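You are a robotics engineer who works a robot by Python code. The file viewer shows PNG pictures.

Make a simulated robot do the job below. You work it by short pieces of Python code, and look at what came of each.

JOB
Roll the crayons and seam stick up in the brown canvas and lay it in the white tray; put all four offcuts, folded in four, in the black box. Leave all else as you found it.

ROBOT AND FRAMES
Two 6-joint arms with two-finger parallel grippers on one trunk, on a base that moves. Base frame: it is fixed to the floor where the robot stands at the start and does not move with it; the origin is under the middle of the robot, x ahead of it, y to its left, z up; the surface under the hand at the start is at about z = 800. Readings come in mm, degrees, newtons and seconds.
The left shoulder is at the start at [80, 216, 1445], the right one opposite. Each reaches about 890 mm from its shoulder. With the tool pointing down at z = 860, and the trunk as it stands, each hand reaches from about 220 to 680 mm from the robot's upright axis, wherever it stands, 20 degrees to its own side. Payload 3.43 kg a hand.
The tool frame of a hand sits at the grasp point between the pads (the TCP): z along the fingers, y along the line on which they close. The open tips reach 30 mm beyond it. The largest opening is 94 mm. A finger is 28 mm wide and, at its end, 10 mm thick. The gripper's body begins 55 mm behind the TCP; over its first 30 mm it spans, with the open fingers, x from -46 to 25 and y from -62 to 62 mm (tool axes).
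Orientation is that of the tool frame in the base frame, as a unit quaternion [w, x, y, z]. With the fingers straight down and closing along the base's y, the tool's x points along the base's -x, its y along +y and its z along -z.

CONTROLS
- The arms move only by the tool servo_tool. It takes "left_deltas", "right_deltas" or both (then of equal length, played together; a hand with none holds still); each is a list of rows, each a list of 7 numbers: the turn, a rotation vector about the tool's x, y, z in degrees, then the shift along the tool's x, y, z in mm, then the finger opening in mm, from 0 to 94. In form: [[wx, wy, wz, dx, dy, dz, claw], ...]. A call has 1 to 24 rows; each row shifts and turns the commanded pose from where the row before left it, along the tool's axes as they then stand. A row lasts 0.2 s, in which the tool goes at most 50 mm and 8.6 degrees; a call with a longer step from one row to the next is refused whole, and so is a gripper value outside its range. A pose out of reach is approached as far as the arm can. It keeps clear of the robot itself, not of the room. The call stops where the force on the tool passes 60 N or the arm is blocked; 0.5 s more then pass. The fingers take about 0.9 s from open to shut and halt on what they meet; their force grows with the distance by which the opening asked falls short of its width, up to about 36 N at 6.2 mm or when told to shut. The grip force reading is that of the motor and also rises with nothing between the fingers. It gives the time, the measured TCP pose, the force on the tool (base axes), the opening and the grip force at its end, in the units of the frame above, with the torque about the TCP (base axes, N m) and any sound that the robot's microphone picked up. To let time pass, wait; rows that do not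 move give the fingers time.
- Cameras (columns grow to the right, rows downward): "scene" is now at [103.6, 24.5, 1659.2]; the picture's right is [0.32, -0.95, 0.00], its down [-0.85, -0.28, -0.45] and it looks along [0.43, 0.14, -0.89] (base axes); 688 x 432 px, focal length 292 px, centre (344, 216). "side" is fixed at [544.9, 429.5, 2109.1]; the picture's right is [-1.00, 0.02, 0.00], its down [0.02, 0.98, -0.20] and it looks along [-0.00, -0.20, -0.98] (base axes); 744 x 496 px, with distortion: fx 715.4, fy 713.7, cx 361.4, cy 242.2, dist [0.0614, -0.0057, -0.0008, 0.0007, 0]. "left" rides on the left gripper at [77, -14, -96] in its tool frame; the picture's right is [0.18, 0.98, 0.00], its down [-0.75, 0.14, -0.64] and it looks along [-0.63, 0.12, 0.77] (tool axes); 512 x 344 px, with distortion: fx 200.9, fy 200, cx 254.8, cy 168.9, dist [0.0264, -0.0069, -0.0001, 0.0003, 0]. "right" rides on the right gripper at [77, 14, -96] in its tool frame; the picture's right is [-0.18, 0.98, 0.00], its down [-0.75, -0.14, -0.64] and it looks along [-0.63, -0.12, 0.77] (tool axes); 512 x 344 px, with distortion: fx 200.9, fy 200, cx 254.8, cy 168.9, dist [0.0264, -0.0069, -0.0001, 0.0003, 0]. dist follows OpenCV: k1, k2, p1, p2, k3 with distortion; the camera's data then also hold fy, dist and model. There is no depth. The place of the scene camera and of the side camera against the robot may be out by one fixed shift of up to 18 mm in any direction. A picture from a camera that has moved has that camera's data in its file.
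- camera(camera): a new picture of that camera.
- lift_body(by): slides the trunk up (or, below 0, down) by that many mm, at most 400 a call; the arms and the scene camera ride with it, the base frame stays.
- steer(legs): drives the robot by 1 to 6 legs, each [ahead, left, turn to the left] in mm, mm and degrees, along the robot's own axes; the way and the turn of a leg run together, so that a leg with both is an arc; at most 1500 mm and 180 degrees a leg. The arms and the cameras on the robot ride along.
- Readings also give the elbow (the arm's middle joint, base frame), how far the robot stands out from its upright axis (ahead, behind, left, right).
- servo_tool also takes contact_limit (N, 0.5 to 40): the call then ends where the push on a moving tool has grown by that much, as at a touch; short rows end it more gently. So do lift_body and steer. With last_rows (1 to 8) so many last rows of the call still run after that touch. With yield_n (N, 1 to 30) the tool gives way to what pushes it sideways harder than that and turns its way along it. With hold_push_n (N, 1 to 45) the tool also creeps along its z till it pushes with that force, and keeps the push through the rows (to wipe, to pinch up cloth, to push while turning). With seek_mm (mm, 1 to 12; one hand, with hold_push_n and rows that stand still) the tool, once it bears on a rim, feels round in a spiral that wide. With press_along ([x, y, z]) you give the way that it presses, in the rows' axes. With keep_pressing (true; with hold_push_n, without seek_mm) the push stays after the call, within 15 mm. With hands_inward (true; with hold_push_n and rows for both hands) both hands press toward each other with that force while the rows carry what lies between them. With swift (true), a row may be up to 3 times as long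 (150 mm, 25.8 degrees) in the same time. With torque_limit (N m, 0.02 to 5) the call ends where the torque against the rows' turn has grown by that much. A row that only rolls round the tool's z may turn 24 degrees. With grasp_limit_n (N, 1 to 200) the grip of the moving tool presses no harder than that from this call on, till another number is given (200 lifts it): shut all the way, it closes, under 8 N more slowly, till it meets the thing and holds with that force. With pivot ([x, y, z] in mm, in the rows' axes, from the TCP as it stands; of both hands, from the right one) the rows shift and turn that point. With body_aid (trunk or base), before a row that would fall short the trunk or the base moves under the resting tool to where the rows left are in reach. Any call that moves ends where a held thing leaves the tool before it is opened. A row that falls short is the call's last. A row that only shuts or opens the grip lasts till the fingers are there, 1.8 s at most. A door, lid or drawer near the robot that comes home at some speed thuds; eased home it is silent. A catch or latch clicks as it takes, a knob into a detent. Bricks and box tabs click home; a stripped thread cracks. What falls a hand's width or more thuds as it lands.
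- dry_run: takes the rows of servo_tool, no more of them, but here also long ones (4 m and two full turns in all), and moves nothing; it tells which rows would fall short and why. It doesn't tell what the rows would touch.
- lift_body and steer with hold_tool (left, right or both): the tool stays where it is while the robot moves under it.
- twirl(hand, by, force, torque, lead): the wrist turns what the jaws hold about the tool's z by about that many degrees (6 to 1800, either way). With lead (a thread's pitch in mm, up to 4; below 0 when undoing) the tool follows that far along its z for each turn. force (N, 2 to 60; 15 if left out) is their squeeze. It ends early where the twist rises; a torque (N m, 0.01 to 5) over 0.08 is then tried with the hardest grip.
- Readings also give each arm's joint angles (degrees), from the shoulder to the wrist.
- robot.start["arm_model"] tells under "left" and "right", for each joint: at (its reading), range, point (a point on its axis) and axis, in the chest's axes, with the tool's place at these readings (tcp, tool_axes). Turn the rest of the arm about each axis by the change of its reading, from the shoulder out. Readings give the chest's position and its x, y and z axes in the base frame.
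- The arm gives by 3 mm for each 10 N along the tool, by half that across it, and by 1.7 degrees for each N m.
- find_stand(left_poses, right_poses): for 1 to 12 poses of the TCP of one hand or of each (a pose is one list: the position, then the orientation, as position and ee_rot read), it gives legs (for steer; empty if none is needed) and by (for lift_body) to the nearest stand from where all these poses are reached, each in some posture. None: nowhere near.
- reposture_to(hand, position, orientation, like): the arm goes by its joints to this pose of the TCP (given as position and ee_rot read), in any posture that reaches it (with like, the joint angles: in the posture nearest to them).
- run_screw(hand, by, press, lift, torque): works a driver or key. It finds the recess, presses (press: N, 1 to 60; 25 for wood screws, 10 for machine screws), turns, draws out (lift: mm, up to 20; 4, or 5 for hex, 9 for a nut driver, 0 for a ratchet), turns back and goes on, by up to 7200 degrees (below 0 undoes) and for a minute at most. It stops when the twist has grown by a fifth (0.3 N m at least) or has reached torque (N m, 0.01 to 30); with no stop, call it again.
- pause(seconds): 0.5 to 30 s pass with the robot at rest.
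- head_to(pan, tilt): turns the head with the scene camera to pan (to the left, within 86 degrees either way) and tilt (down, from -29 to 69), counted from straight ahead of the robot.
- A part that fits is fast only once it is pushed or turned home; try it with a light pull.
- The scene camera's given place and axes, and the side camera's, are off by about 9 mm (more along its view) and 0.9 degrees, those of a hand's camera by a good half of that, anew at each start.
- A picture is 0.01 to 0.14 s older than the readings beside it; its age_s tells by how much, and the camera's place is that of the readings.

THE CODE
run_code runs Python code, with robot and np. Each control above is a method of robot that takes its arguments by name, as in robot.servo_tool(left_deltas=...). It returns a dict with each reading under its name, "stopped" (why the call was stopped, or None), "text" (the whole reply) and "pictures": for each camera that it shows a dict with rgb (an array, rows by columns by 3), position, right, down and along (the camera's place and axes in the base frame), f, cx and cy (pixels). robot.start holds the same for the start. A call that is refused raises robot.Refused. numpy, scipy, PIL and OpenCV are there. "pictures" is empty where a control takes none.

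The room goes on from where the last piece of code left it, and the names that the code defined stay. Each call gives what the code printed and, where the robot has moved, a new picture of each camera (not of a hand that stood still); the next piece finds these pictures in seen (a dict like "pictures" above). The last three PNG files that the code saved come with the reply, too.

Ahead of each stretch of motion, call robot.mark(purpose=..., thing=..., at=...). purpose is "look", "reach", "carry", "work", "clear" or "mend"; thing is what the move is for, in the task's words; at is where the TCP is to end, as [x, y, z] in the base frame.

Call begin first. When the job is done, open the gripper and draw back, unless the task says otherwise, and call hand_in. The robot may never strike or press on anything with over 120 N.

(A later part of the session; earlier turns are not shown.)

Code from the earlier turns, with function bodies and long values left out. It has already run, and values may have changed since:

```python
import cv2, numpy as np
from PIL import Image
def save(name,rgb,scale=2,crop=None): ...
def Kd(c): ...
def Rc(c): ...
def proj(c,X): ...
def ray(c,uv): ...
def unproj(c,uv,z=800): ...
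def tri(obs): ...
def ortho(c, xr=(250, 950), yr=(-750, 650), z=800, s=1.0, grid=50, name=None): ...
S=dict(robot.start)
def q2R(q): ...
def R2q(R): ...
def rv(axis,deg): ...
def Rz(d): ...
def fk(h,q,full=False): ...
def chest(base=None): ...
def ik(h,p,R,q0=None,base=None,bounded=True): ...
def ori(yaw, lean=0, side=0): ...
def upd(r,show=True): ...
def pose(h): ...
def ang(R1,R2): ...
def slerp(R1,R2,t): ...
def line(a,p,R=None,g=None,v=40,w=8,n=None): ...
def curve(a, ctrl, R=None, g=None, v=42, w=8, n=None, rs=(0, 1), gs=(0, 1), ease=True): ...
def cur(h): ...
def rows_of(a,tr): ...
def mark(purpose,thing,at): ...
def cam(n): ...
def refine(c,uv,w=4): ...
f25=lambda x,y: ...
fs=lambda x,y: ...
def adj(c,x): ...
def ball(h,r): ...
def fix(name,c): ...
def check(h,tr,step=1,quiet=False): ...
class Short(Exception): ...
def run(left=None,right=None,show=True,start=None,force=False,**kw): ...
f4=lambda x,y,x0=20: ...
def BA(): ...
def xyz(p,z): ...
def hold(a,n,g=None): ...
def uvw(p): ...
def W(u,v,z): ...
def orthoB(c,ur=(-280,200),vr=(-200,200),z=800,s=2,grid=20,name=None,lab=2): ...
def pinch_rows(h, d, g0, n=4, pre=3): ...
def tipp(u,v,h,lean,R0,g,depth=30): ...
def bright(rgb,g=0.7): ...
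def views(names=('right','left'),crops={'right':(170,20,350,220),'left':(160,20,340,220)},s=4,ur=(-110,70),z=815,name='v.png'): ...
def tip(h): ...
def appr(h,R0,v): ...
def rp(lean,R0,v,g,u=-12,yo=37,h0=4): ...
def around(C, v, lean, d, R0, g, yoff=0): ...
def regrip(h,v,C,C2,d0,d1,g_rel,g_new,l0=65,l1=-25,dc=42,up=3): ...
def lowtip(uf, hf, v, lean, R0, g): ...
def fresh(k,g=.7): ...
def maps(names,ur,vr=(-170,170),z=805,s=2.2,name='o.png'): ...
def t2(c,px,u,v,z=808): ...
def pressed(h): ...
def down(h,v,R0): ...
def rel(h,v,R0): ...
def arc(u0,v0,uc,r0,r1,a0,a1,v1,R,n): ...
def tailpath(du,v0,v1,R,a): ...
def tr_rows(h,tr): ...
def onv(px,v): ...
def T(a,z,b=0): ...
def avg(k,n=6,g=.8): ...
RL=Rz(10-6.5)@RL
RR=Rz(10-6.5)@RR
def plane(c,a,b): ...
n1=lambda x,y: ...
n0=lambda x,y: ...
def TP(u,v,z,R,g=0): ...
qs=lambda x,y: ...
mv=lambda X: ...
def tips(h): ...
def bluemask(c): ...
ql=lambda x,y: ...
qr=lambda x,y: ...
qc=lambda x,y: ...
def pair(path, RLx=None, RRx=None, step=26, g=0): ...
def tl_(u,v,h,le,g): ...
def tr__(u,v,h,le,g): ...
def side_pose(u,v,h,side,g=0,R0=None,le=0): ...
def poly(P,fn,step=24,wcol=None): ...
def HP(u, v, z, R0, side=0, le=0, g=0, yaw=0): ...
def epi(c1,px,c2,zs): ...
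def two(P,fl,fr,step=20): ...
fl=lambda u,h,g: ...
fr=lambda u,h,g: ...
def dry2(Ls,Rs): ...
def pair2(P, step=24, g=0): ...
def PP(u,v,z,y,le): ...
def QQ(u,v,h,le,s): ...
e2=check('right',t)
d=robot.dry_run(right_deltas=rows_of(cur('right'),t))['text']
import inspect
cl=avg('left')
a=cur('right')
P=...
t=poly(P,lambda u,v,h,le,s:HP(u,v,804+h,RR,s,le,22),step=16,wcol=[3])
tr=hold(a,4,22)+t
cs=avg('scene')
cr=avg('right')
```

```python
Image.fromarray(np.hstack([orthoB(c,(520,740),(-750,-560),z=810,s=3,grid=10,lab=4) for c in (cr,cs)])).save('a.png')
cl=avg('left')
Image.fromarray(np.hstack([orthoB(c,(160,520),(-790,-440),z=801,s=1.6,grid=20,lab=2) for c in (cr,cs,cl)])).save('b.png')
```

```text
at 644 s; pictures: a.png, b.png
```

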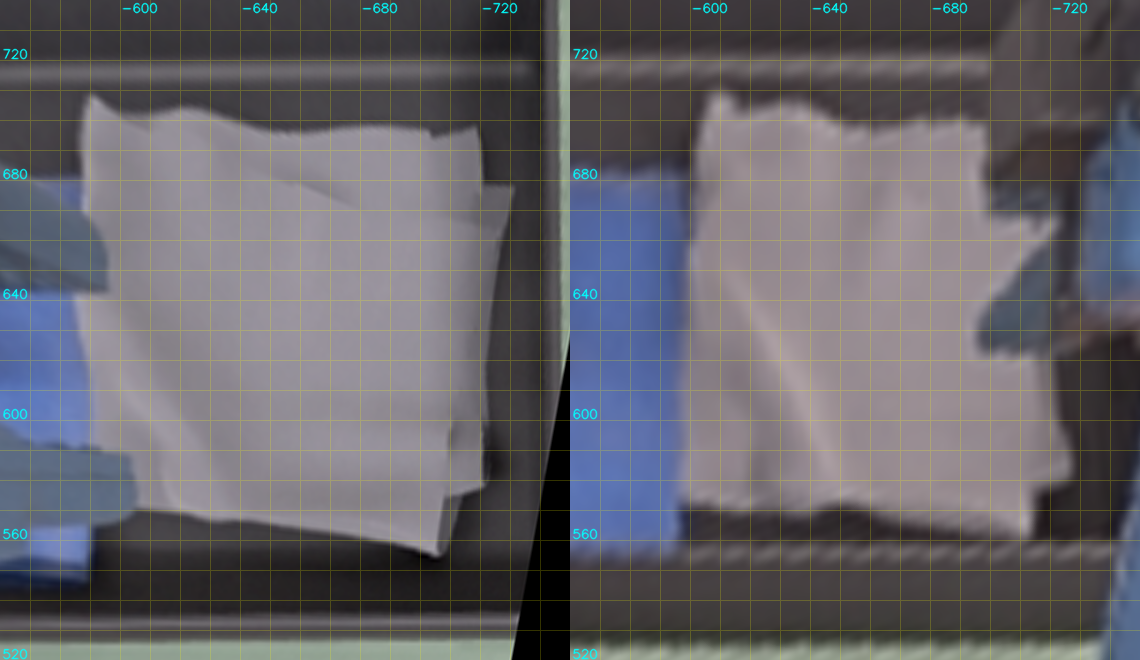

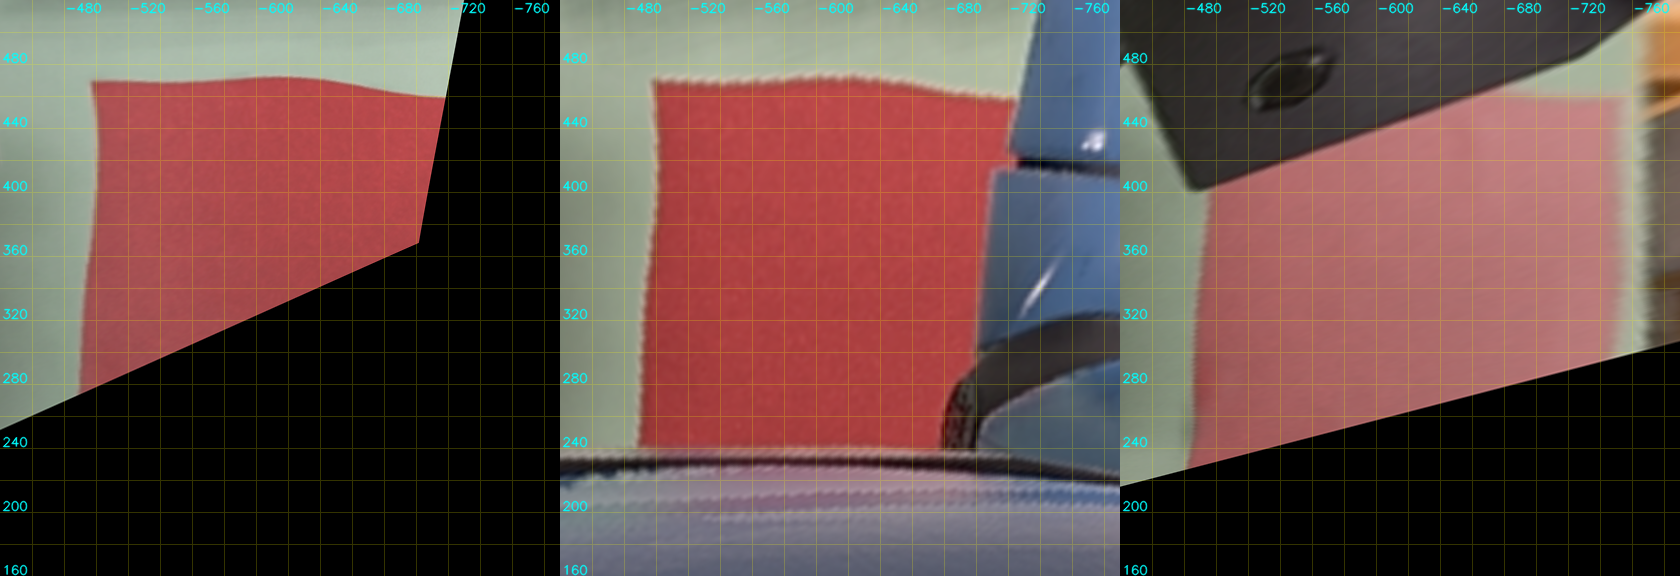

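```python
for z in (800,850,900,950):
    print(z,uvw(unproj(cs,[(541,217),(683,253),(576,290)],z)))
# candidate poses
yaw=np.degrees(np.arctan2(339-328.5,260));print('yaw',yaw)
for h,R0,u,v in(('left',RL,338.3,-502),('right',RR,329.2,-728)):
    for z in (870,802):
        p,R,_=HP(u,v,z,R0,0,0,0,yaw=-yaw);print(h,z,*ik(h,p,R))
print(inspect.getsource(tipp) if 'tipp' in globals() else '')
print(S['left_joint angles'],S['right_joint angles'])
```

```text
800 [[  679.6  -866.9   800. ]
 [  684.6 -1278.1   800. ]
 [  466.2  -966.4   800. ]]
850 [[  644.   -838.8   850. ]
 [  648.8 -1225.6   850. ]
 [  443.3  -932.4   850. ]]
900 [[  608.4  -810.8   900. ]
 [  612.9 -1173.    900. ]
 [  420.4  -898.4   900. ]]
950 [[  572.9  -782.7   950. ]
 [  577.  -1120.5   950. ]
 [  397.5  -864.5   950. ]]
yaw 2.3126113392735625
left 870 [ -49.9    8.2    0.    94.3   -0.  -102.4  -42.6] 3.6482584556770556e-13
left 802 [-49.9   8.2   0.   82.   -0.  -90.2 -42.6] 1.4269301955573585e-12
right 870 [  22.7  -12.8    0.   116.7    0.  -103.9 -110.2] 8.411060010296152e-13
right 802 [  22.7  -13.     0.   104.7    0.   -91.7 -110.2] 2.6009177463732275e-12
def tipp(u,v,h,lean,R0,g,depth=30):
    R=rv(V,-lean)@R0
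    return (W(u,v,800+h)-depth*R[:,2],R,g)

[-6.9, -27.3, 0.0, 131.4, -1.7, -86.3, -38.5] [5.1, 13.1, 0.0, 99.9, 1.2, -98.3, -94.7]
at 644 s; pictures: none, as the robot has not moved
```

```python
aL=cur('left');aR=cur('right')
pL,R_L,_=HP(338.3,-502,850,RL,0,0,32,yaw=-2.3);pR,R_R,_=HP(329.2,-728,850,RR,0,0,32,yaw=-2.3)
tl=curve(aL,[W(335,-400,950),pL+[0,0,50],pL],R_L,32,n=11)
tr=curve(aR,[W(430,-700,985),pR+[0,0,60],pR],R_R,32,n=11)
check('left',tl);check('right',tr);print(dry2(tl,tr))
mark('reach','red offcut',pR)
run(left=tl,right=tr)
cl=avg('left');cr=avg('right');cs=avg('scene')
Image.fromarray(np.hstack([orthoB(cl,(170,500),(-580,-440),z=801,s=2.6,grid=10,lab=4),orthoB(cr,(170,500),(-790,-650),z=801,s=2.6,grid=10,lab=4)])).save('a.png')
```

```text
check left n 11 err 0.0 jump 6 end [-49.9   7.9  91.   -0.  -98.9 -42.5] J6min -104 J4min 91
check right n 11 err 0.0 jump 4 end [  22.7  -13.1  113.4    0.  -100.3 -110.3] J6min -108 J4min 102
every row is in reach
t=647.1 stop=None
  left p=[ 588.2 -381.3  879.1] F=[-1.4  0.5  0.2] open=31.0 gf=0.0
  right p=[ 617.9 -606.   879.8] F=[2.4 1.  1.7] open=32.1 gf=0.0
   > left joints allow a turn about the tool's z of: [130.0, -210.0]
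   > right joints allow a turn about the tool's z of: [280.0, -60.0]
  err left [ 0.9  0.3 -0.9] 0.2 deg
  err right [ 0.3 -0.2 -0.2] 0.4 deg
at 647 s; pictures: scene, right, left, side, a.png
```

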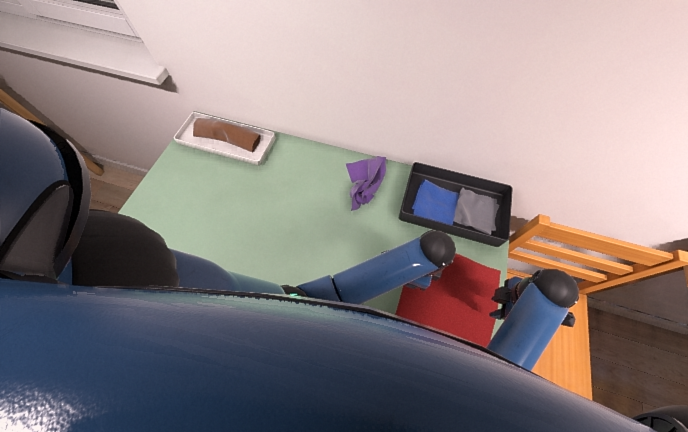

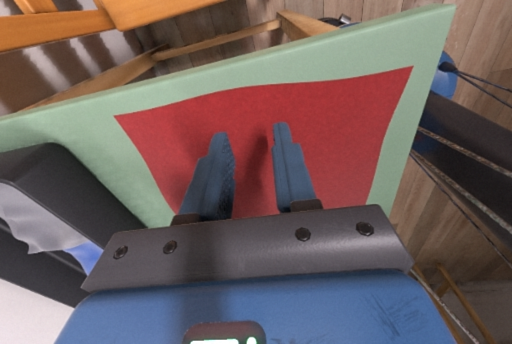

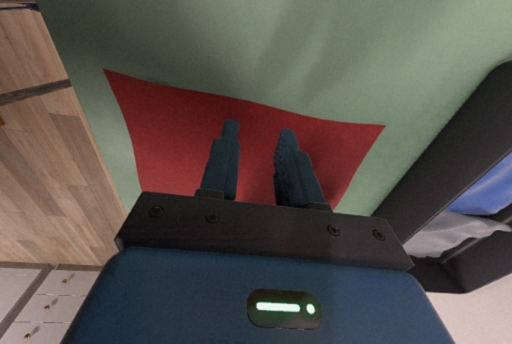

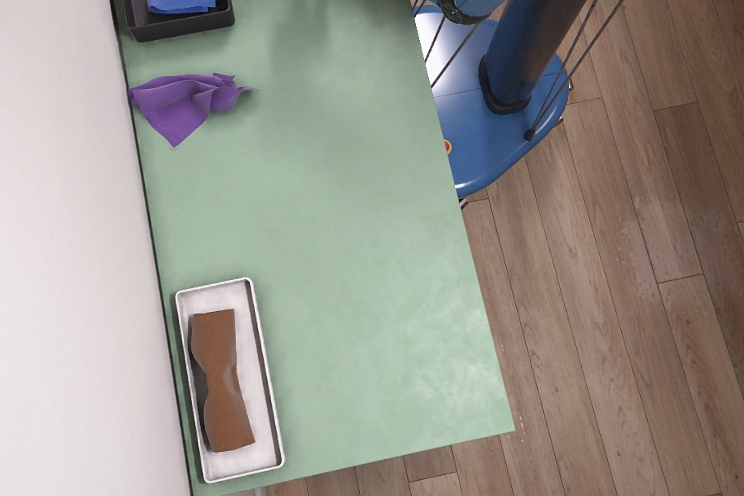

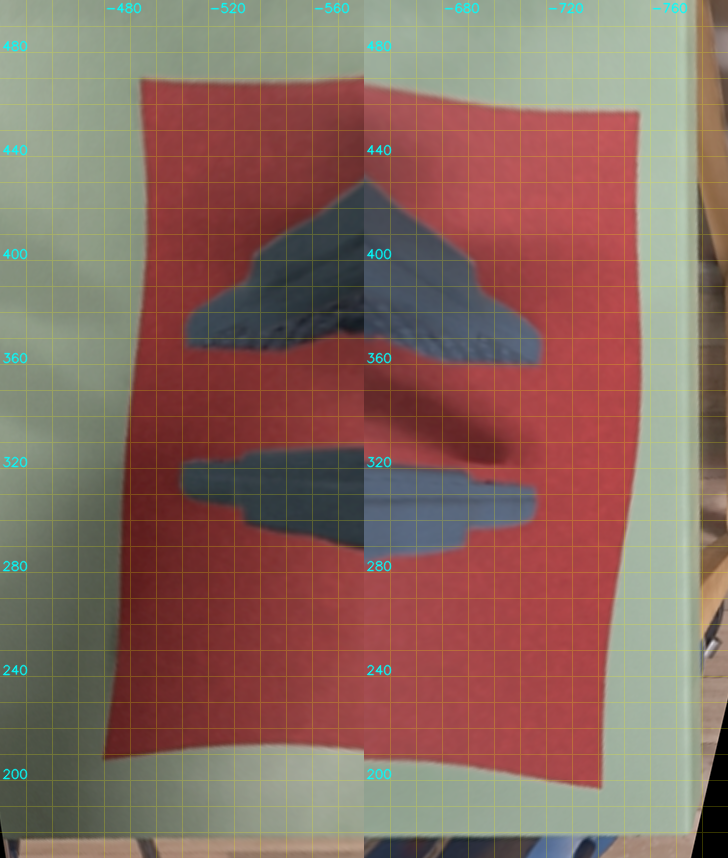

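```python
aL=cur('left');aR=cur('right')
pL,R_L,_=HP(339.5,-507,802.5,RL,0,0,32,yaw=-2.7);pR,R_R,_=HP(328.3,-738.5,802.5,RR,0,0,32,yaw=-2.7)
tl=curve(aL,[pL+[0,0,20],pL],R_L,32,n=4);tr=curve(aR,[pR+[0,0,20],pR],R_R,32,n=4)
mark('reach','red offcut',pR)
run(left=tl,right=tr,show=False)
mark('work','red offcut',pR)
run(left=pinch_rows('left',[0,0,0],32,n=3),right=pinch_rows('right',[0,0,0],32,n=3),hold_push_n=6)
cl=avg('left');cr=avg('right')
save('a.png',cl['rgb'],2);save('b.png',cr['rgb'],2);print(tip('left'),tip('right'))
```

```text
t=655.7 stop=None
  left p=[ 589.5 -386.6  831.2] F=[-1.   0.3  6.5] open=1.3 gf=25.7
  right p=[ 618.  -616.2  831.1] F=[0.9 0.  5.5] open=2.1 gf=14.6
   > left joints allow a turn about the tool's z of: [130.0, -210.0]
   > right joints allow a turn about the tool's z of: [280.0, -60.0]
  err left [ 0.4 -0.7 -1.1] 0.3 deg
  err right [ 0.1  0.8 -0.8] 0.0 deg
[ 339.7 -507.3    1.2] [ 327.8 -738.4    1.1]
at 656 s; pictures: scene, right, left, side, a.png, b.png
```

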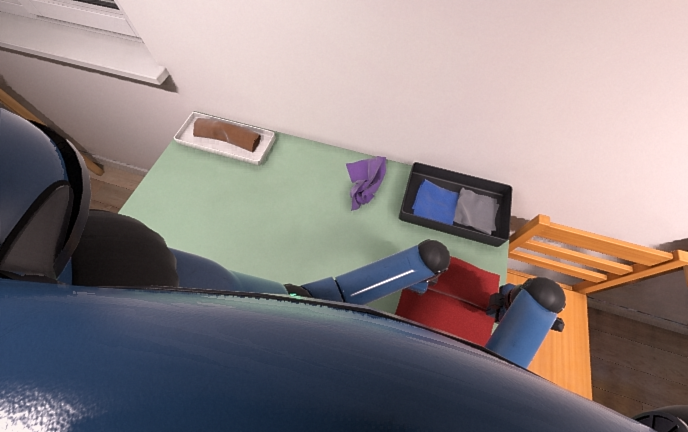

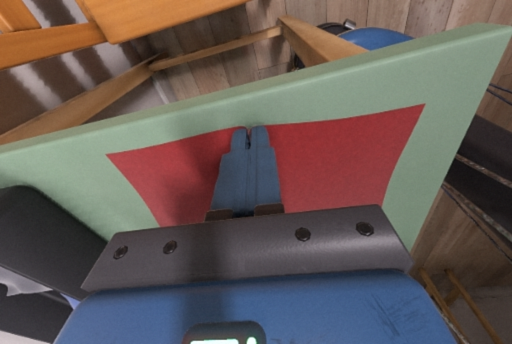

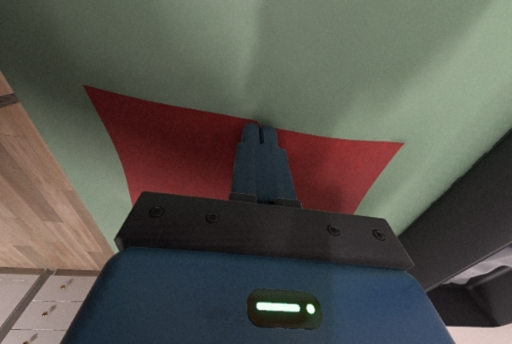

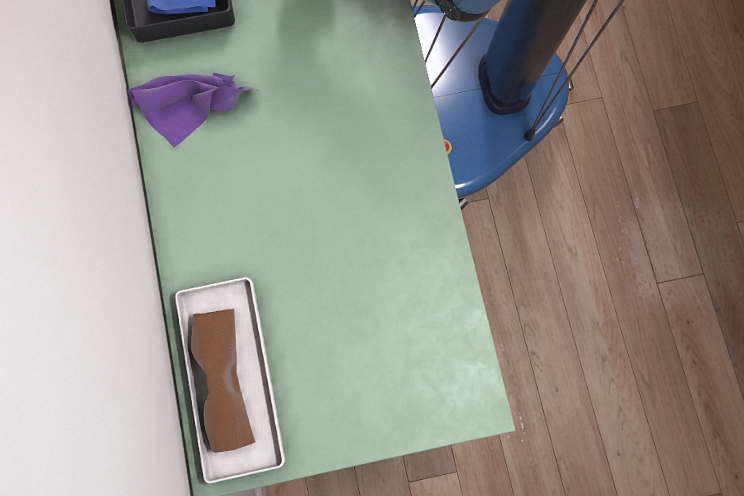

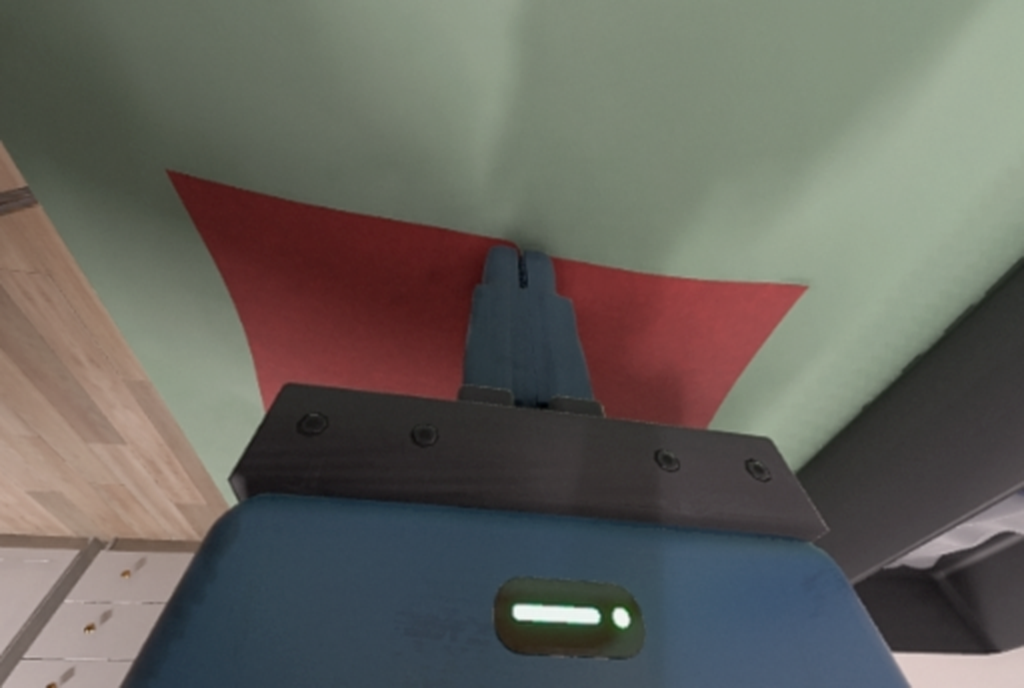

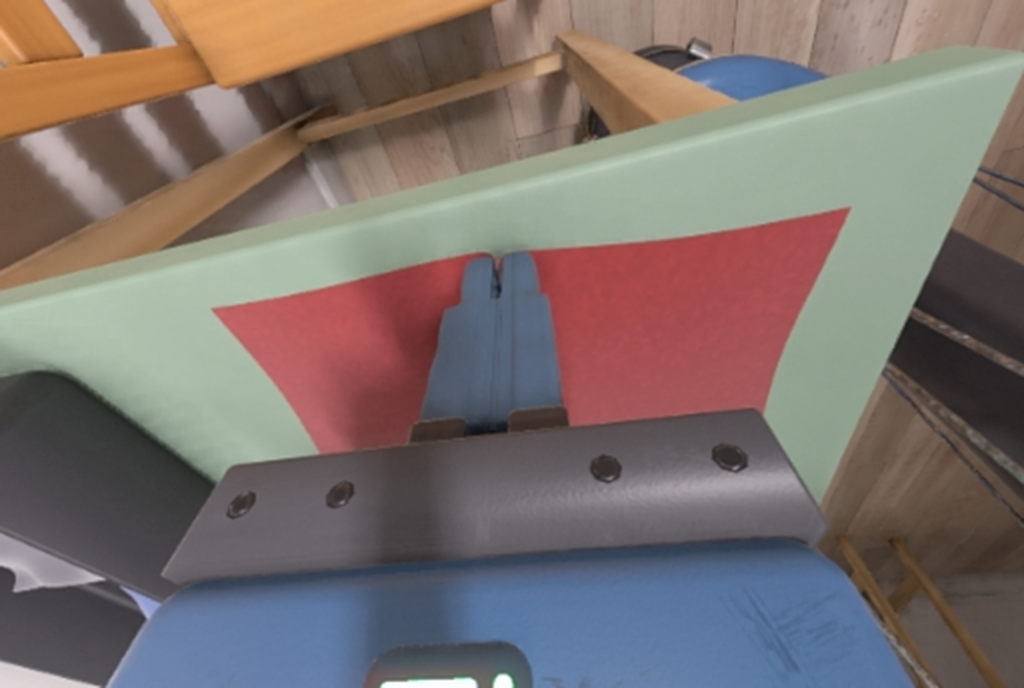

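```python
P=[(333.8,1,-622.8,231.4,0,-2.9),(334,70,-620,231,0,-2.9),(345,135,-590,231,3,-2.5),(380,150,-500,231,9,-1.5),(440,148,-370,231,18,0),(464,140,-312,231,22,0),(468,138,-300,231,22,0)]
tl,tr=pair2(P,step=30)
check('left',tl);check('right',tr)
mark('carry','red offcut',tr[-1][0])
run(left=tl,right=tr,start={'left':pressed('left'),'right':pressed('right')})
cl=avg('left');cr=avg('right');cs=avg('scene')
save('a.png',cl['rgb'],2);save('b.png',cr['rgb'],2);save('c.png',cs['rgb'],4,(280,140,500,320));print(tip('left'),tip('right'))
```

```text
check left n 16 err 0.0 jump 6 end [  1.2  -5.9 119.6   0.5 -91.7 -91.3] J6min -112 J4min 86
check right n 16 err 0.0 jump 6 end [-34.2   3.8 108.9 -12.2 -94.2 -58.6] J6min -113 J4min 109
t=660.1 stop=None
  left p=[650.1 -48.6 967.6] F=[-1.3 -1.3  1.7] open=1.3 gf=25.5
  right p=[ 688.4 -275.9  966. ] F=[ 1.7  1.3 -1.9] open=2.1 gf=14.3
   > left joints allow a turn about the tool's z of: [80.0, -260.0]
   > right joints allow a turn about the tool's z of: [230.0, -110.0]
  err left [ 1.2 -0.2  1.8] 0.4 deg
  err right [-0.6 -0.   0.2] 0.3 deg
[ 469.  -184.8  139.7] [ 467.4 -415.3  138.2]
at 661 s; pictures: scene, right, left, side, a.png, b.png, c.png
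```

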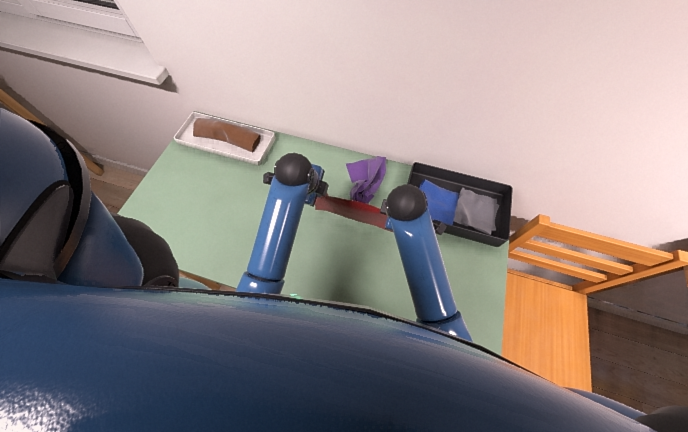

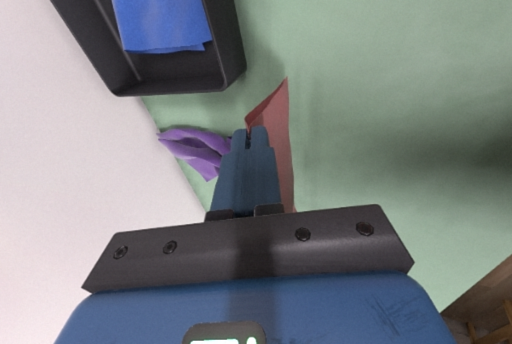

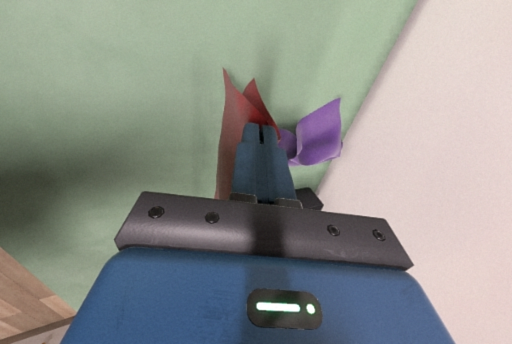

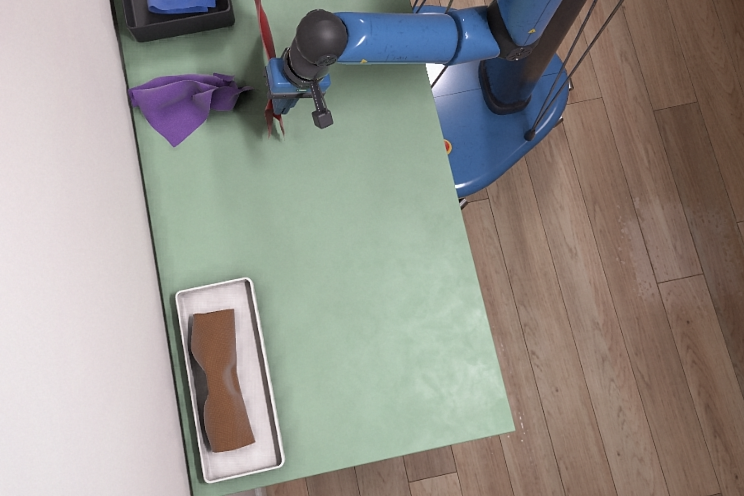

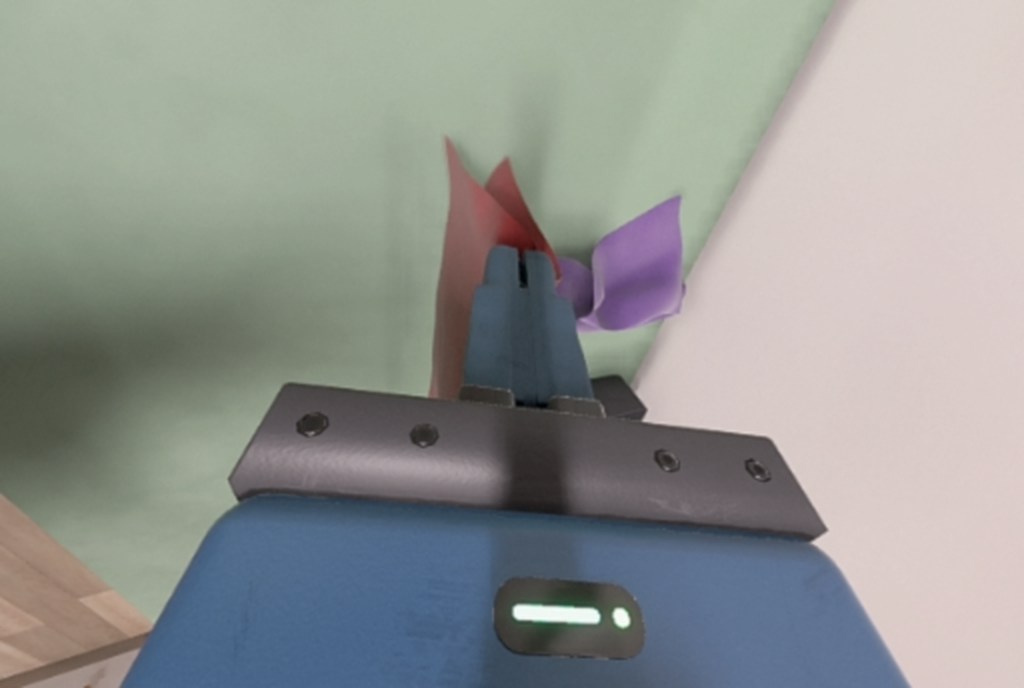

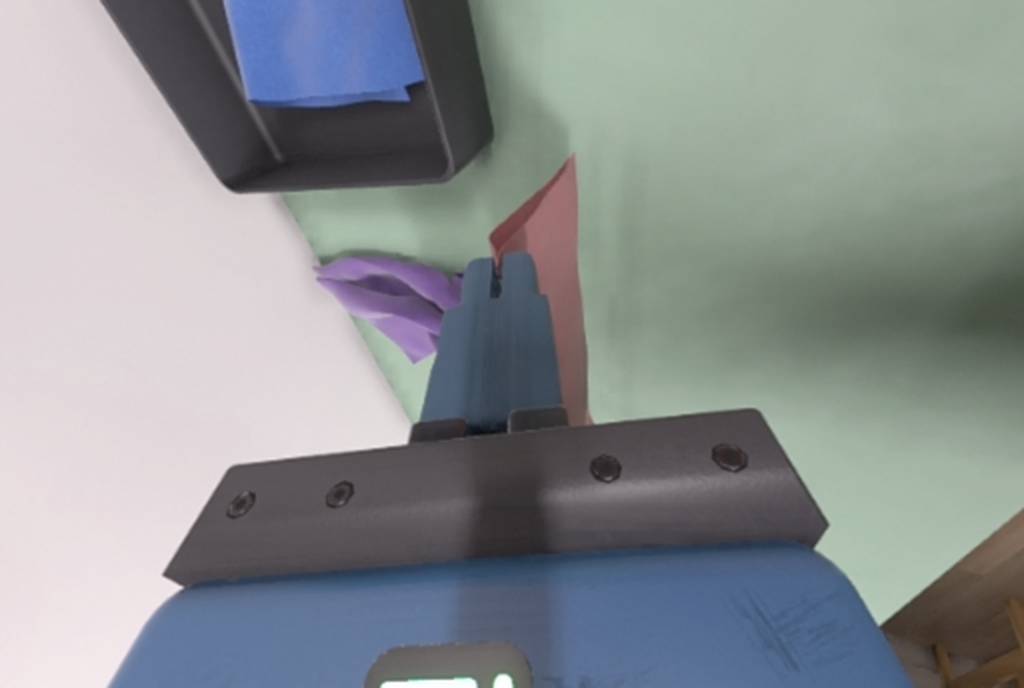

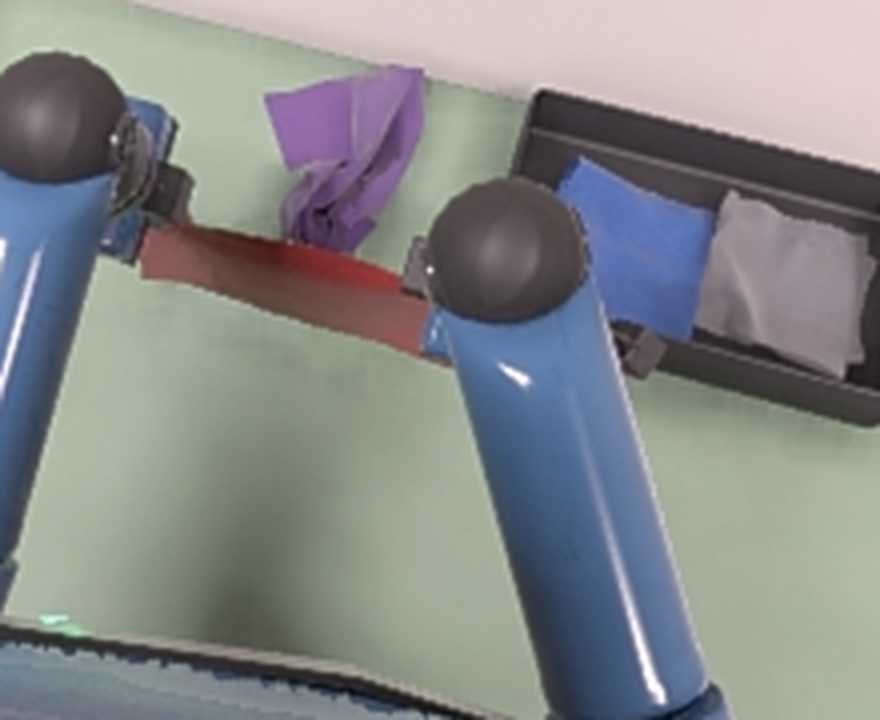

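```python
P=[(468,138,-300,231,22,0),(470,116,-300,231,23,0),(432,103,-300,231,27,0),(362,28,-300,231,35,0),(338,11,-300,231,36,0)]
tl,tr=pair2(P,step=18)
check('left',tl);check('right',tr)
mark('work','red offcut',tr[-1][0])
run(left=tl,right=tr)
cl=avg('left');cr=avg('right');cs=avg('scene')
save('a.png',cl['rgb'],2);save('b.png',cr['rgb'],2);print(tip('left'),tip('right'))
```

```text
check left n 11 err 0.0 jump 5 end [  3.2 -34.9 112.1   3.  -41.2 -94.9] J6min -87 J4min 112
check right n 11 err 0.0 jump 5 end [-59.2 -17.1 101.5 -33.1 -67.8 -22.4] J6min -90 J4min 101
t=663.8 stop=None
  left p=[515.2 -71.6 834.4] F=[ 0.3 -1.   1.5] open=1.3 gf=25.7
  right p=[ 554.7 -300.7  835.6] F=[ 1.2 -0.5  1. ] open=2.1 gf=14.2
   > left joints allow a turn about the tool's z of: [70.0, -270.0]
   > right joints allow a turn about the tool's z of: [190.0, -150.0]
  err left [ 0.7  0.5 -0.9] 0.2 deg
  err right [ 0.  -1.1  0.3] 0.1 deg
[ 338.7 -184.2   10.1] [ 337.8 -416.6   11.3]
at 664 s; pictures: scene, right, left, side, a.png, b.png
```

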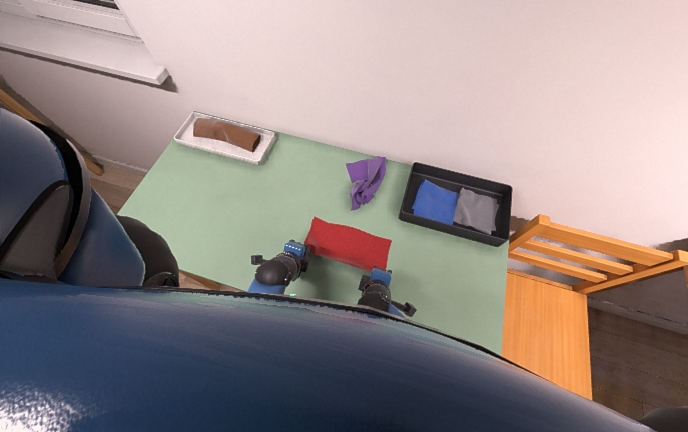

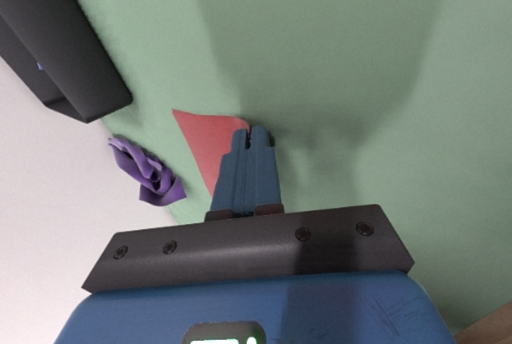

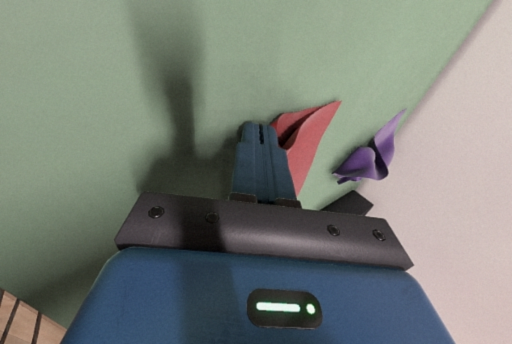

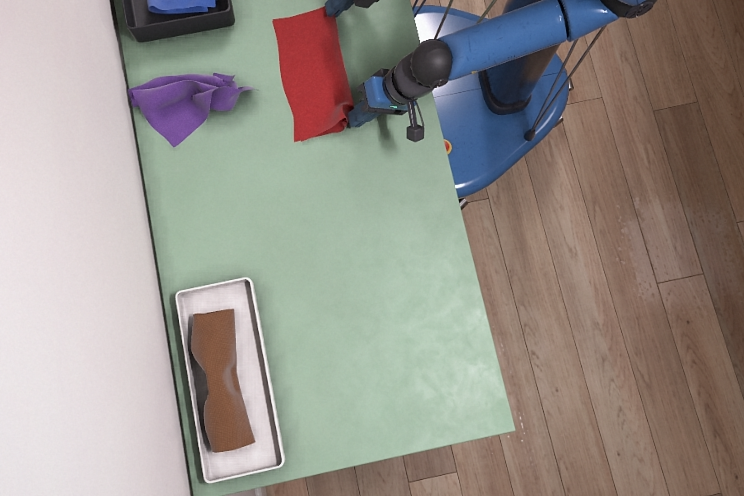

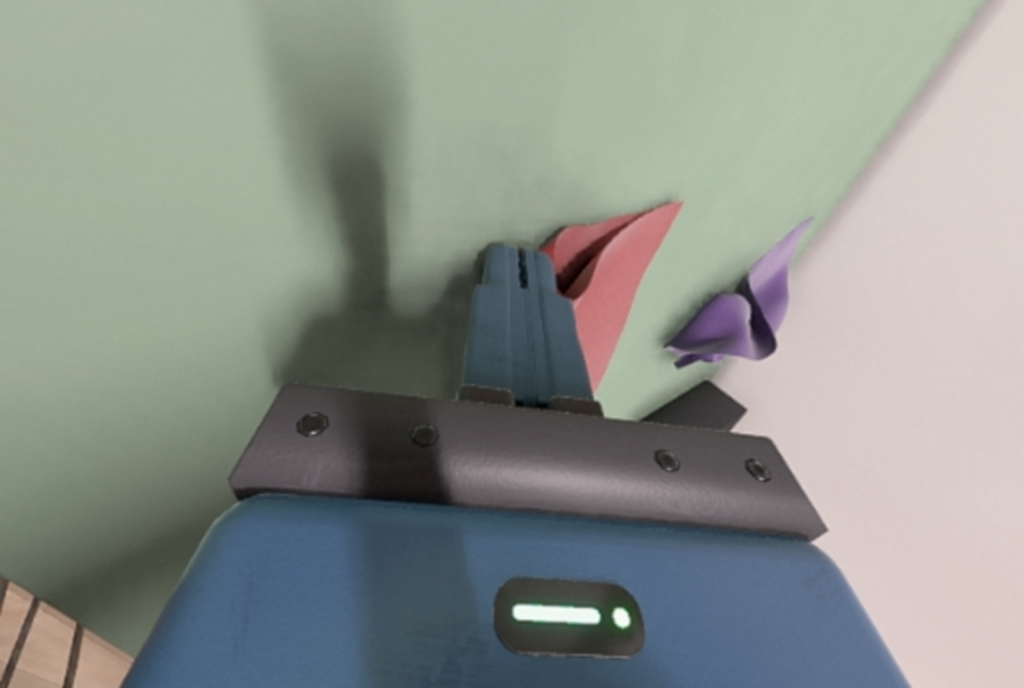

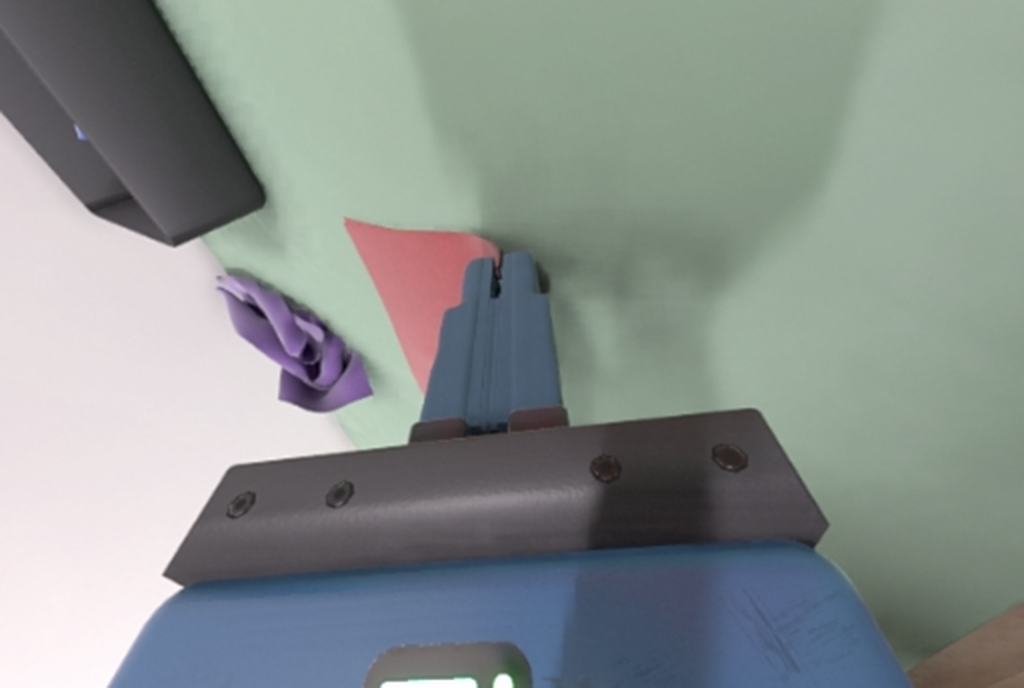

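```python
cd=avg('side')
save('a.png',cd['rgb'],6,(250,0,420,160));save('b.png',cs['rgb'],7,(280,200,410,290));save('c.png',cl['rgb'],7,(220,80,360,190))
```

```text
at 664 s; pictures: a.png, b.png, c.png
```

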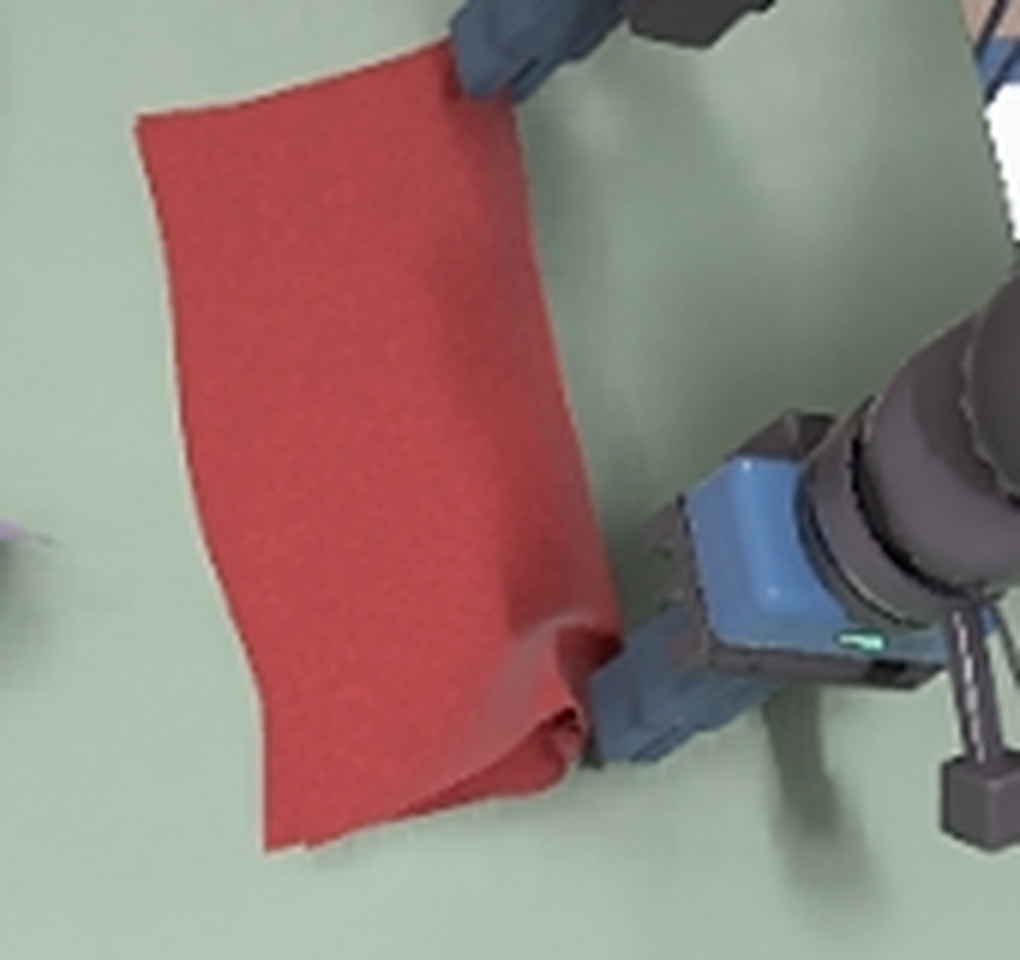

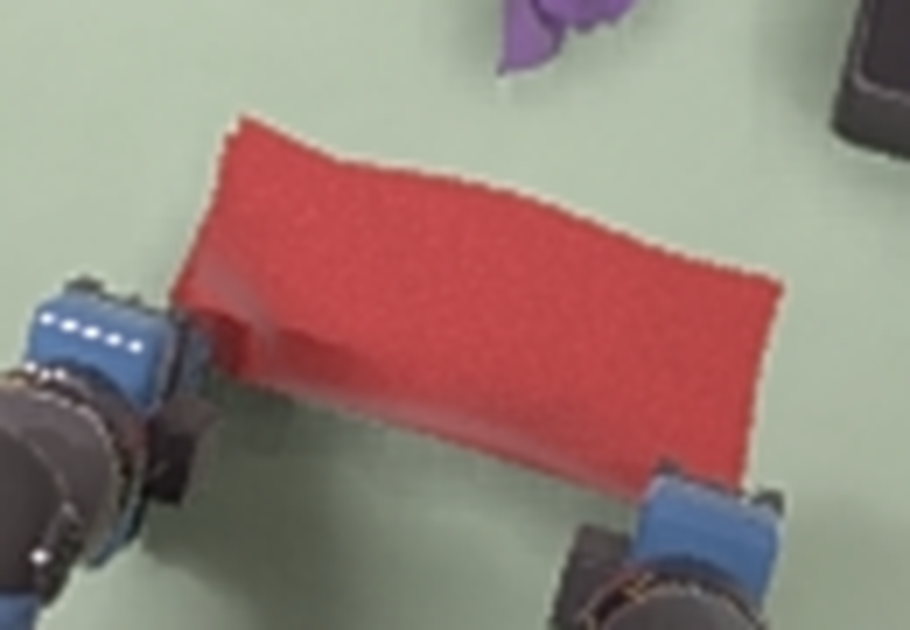

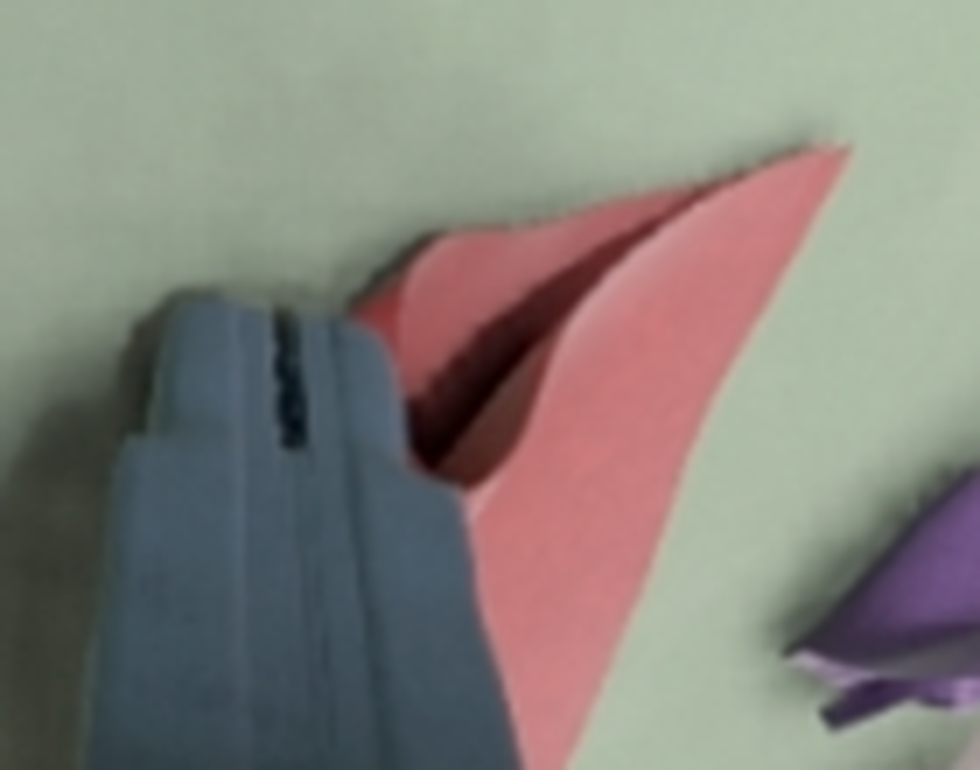

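```python
aL=cur('left');aR=cur('right')
tl,tr=pair2([(338,11,-300,231,36,0),(322,26,-300,231,35,0),(312,60,-300,231,28,0),(315,95,-300,231,20,0)],step=20,g=17)
tl=hold(aL,3,17)+tl;tr=hold(aR,3,17)+tr
check('left',tl);check('right',tr);print(dry2(tl,tr))
mark('clear','red offcut',tr[-1][0])
run(left=tl,right=tr)
cl=avg('left');cr=avg('right');cs=avg('scene');cd=avg('side')
Image.fromarray(np.hstack([orthoB(c,(290,490),(-460,-140),z=803,s=2.2,grid=10,lab=4) for c in (cd,cs)])).save('a.png')
save('b.png',cl['rgb'],2);save('c.png',cr['rgb'],2)
```

```text
check left n 8 err 0.0 jump 10 end [  2.5 -31.9 131.5   0.9 -79.7 -92.7] J6min -80 J4min 112
check right n 8 err 0.0 jump 6 end [-52.6 -14.5 120.1 -15.8 -93.  -39.9] J6min -93 J4min 102
every row is in reach
t=666.3 stop=None
  left p=[499.2 -74.3 923.1] F=[-2.5  0.9 -0.6] open=17.5 gf=0.1
  right p=[ 539.4 -301.1  923.7] F=[-0.4  0.7 -2. ] open=16.9 gf=0.0
   > left joints allow a turn about the tool's z of: [80.0, -260.0]
   > right joints allow a turn about the tool's z of: [210.0, -130.0]
  err left [ 0.1  0.5 -0.1] 0.4 deg
  err right [0.1 1.2 0.5] 0.5 deg
at 666 s; pictures: scene, right, left, side, a.png, b.png, c.png
```

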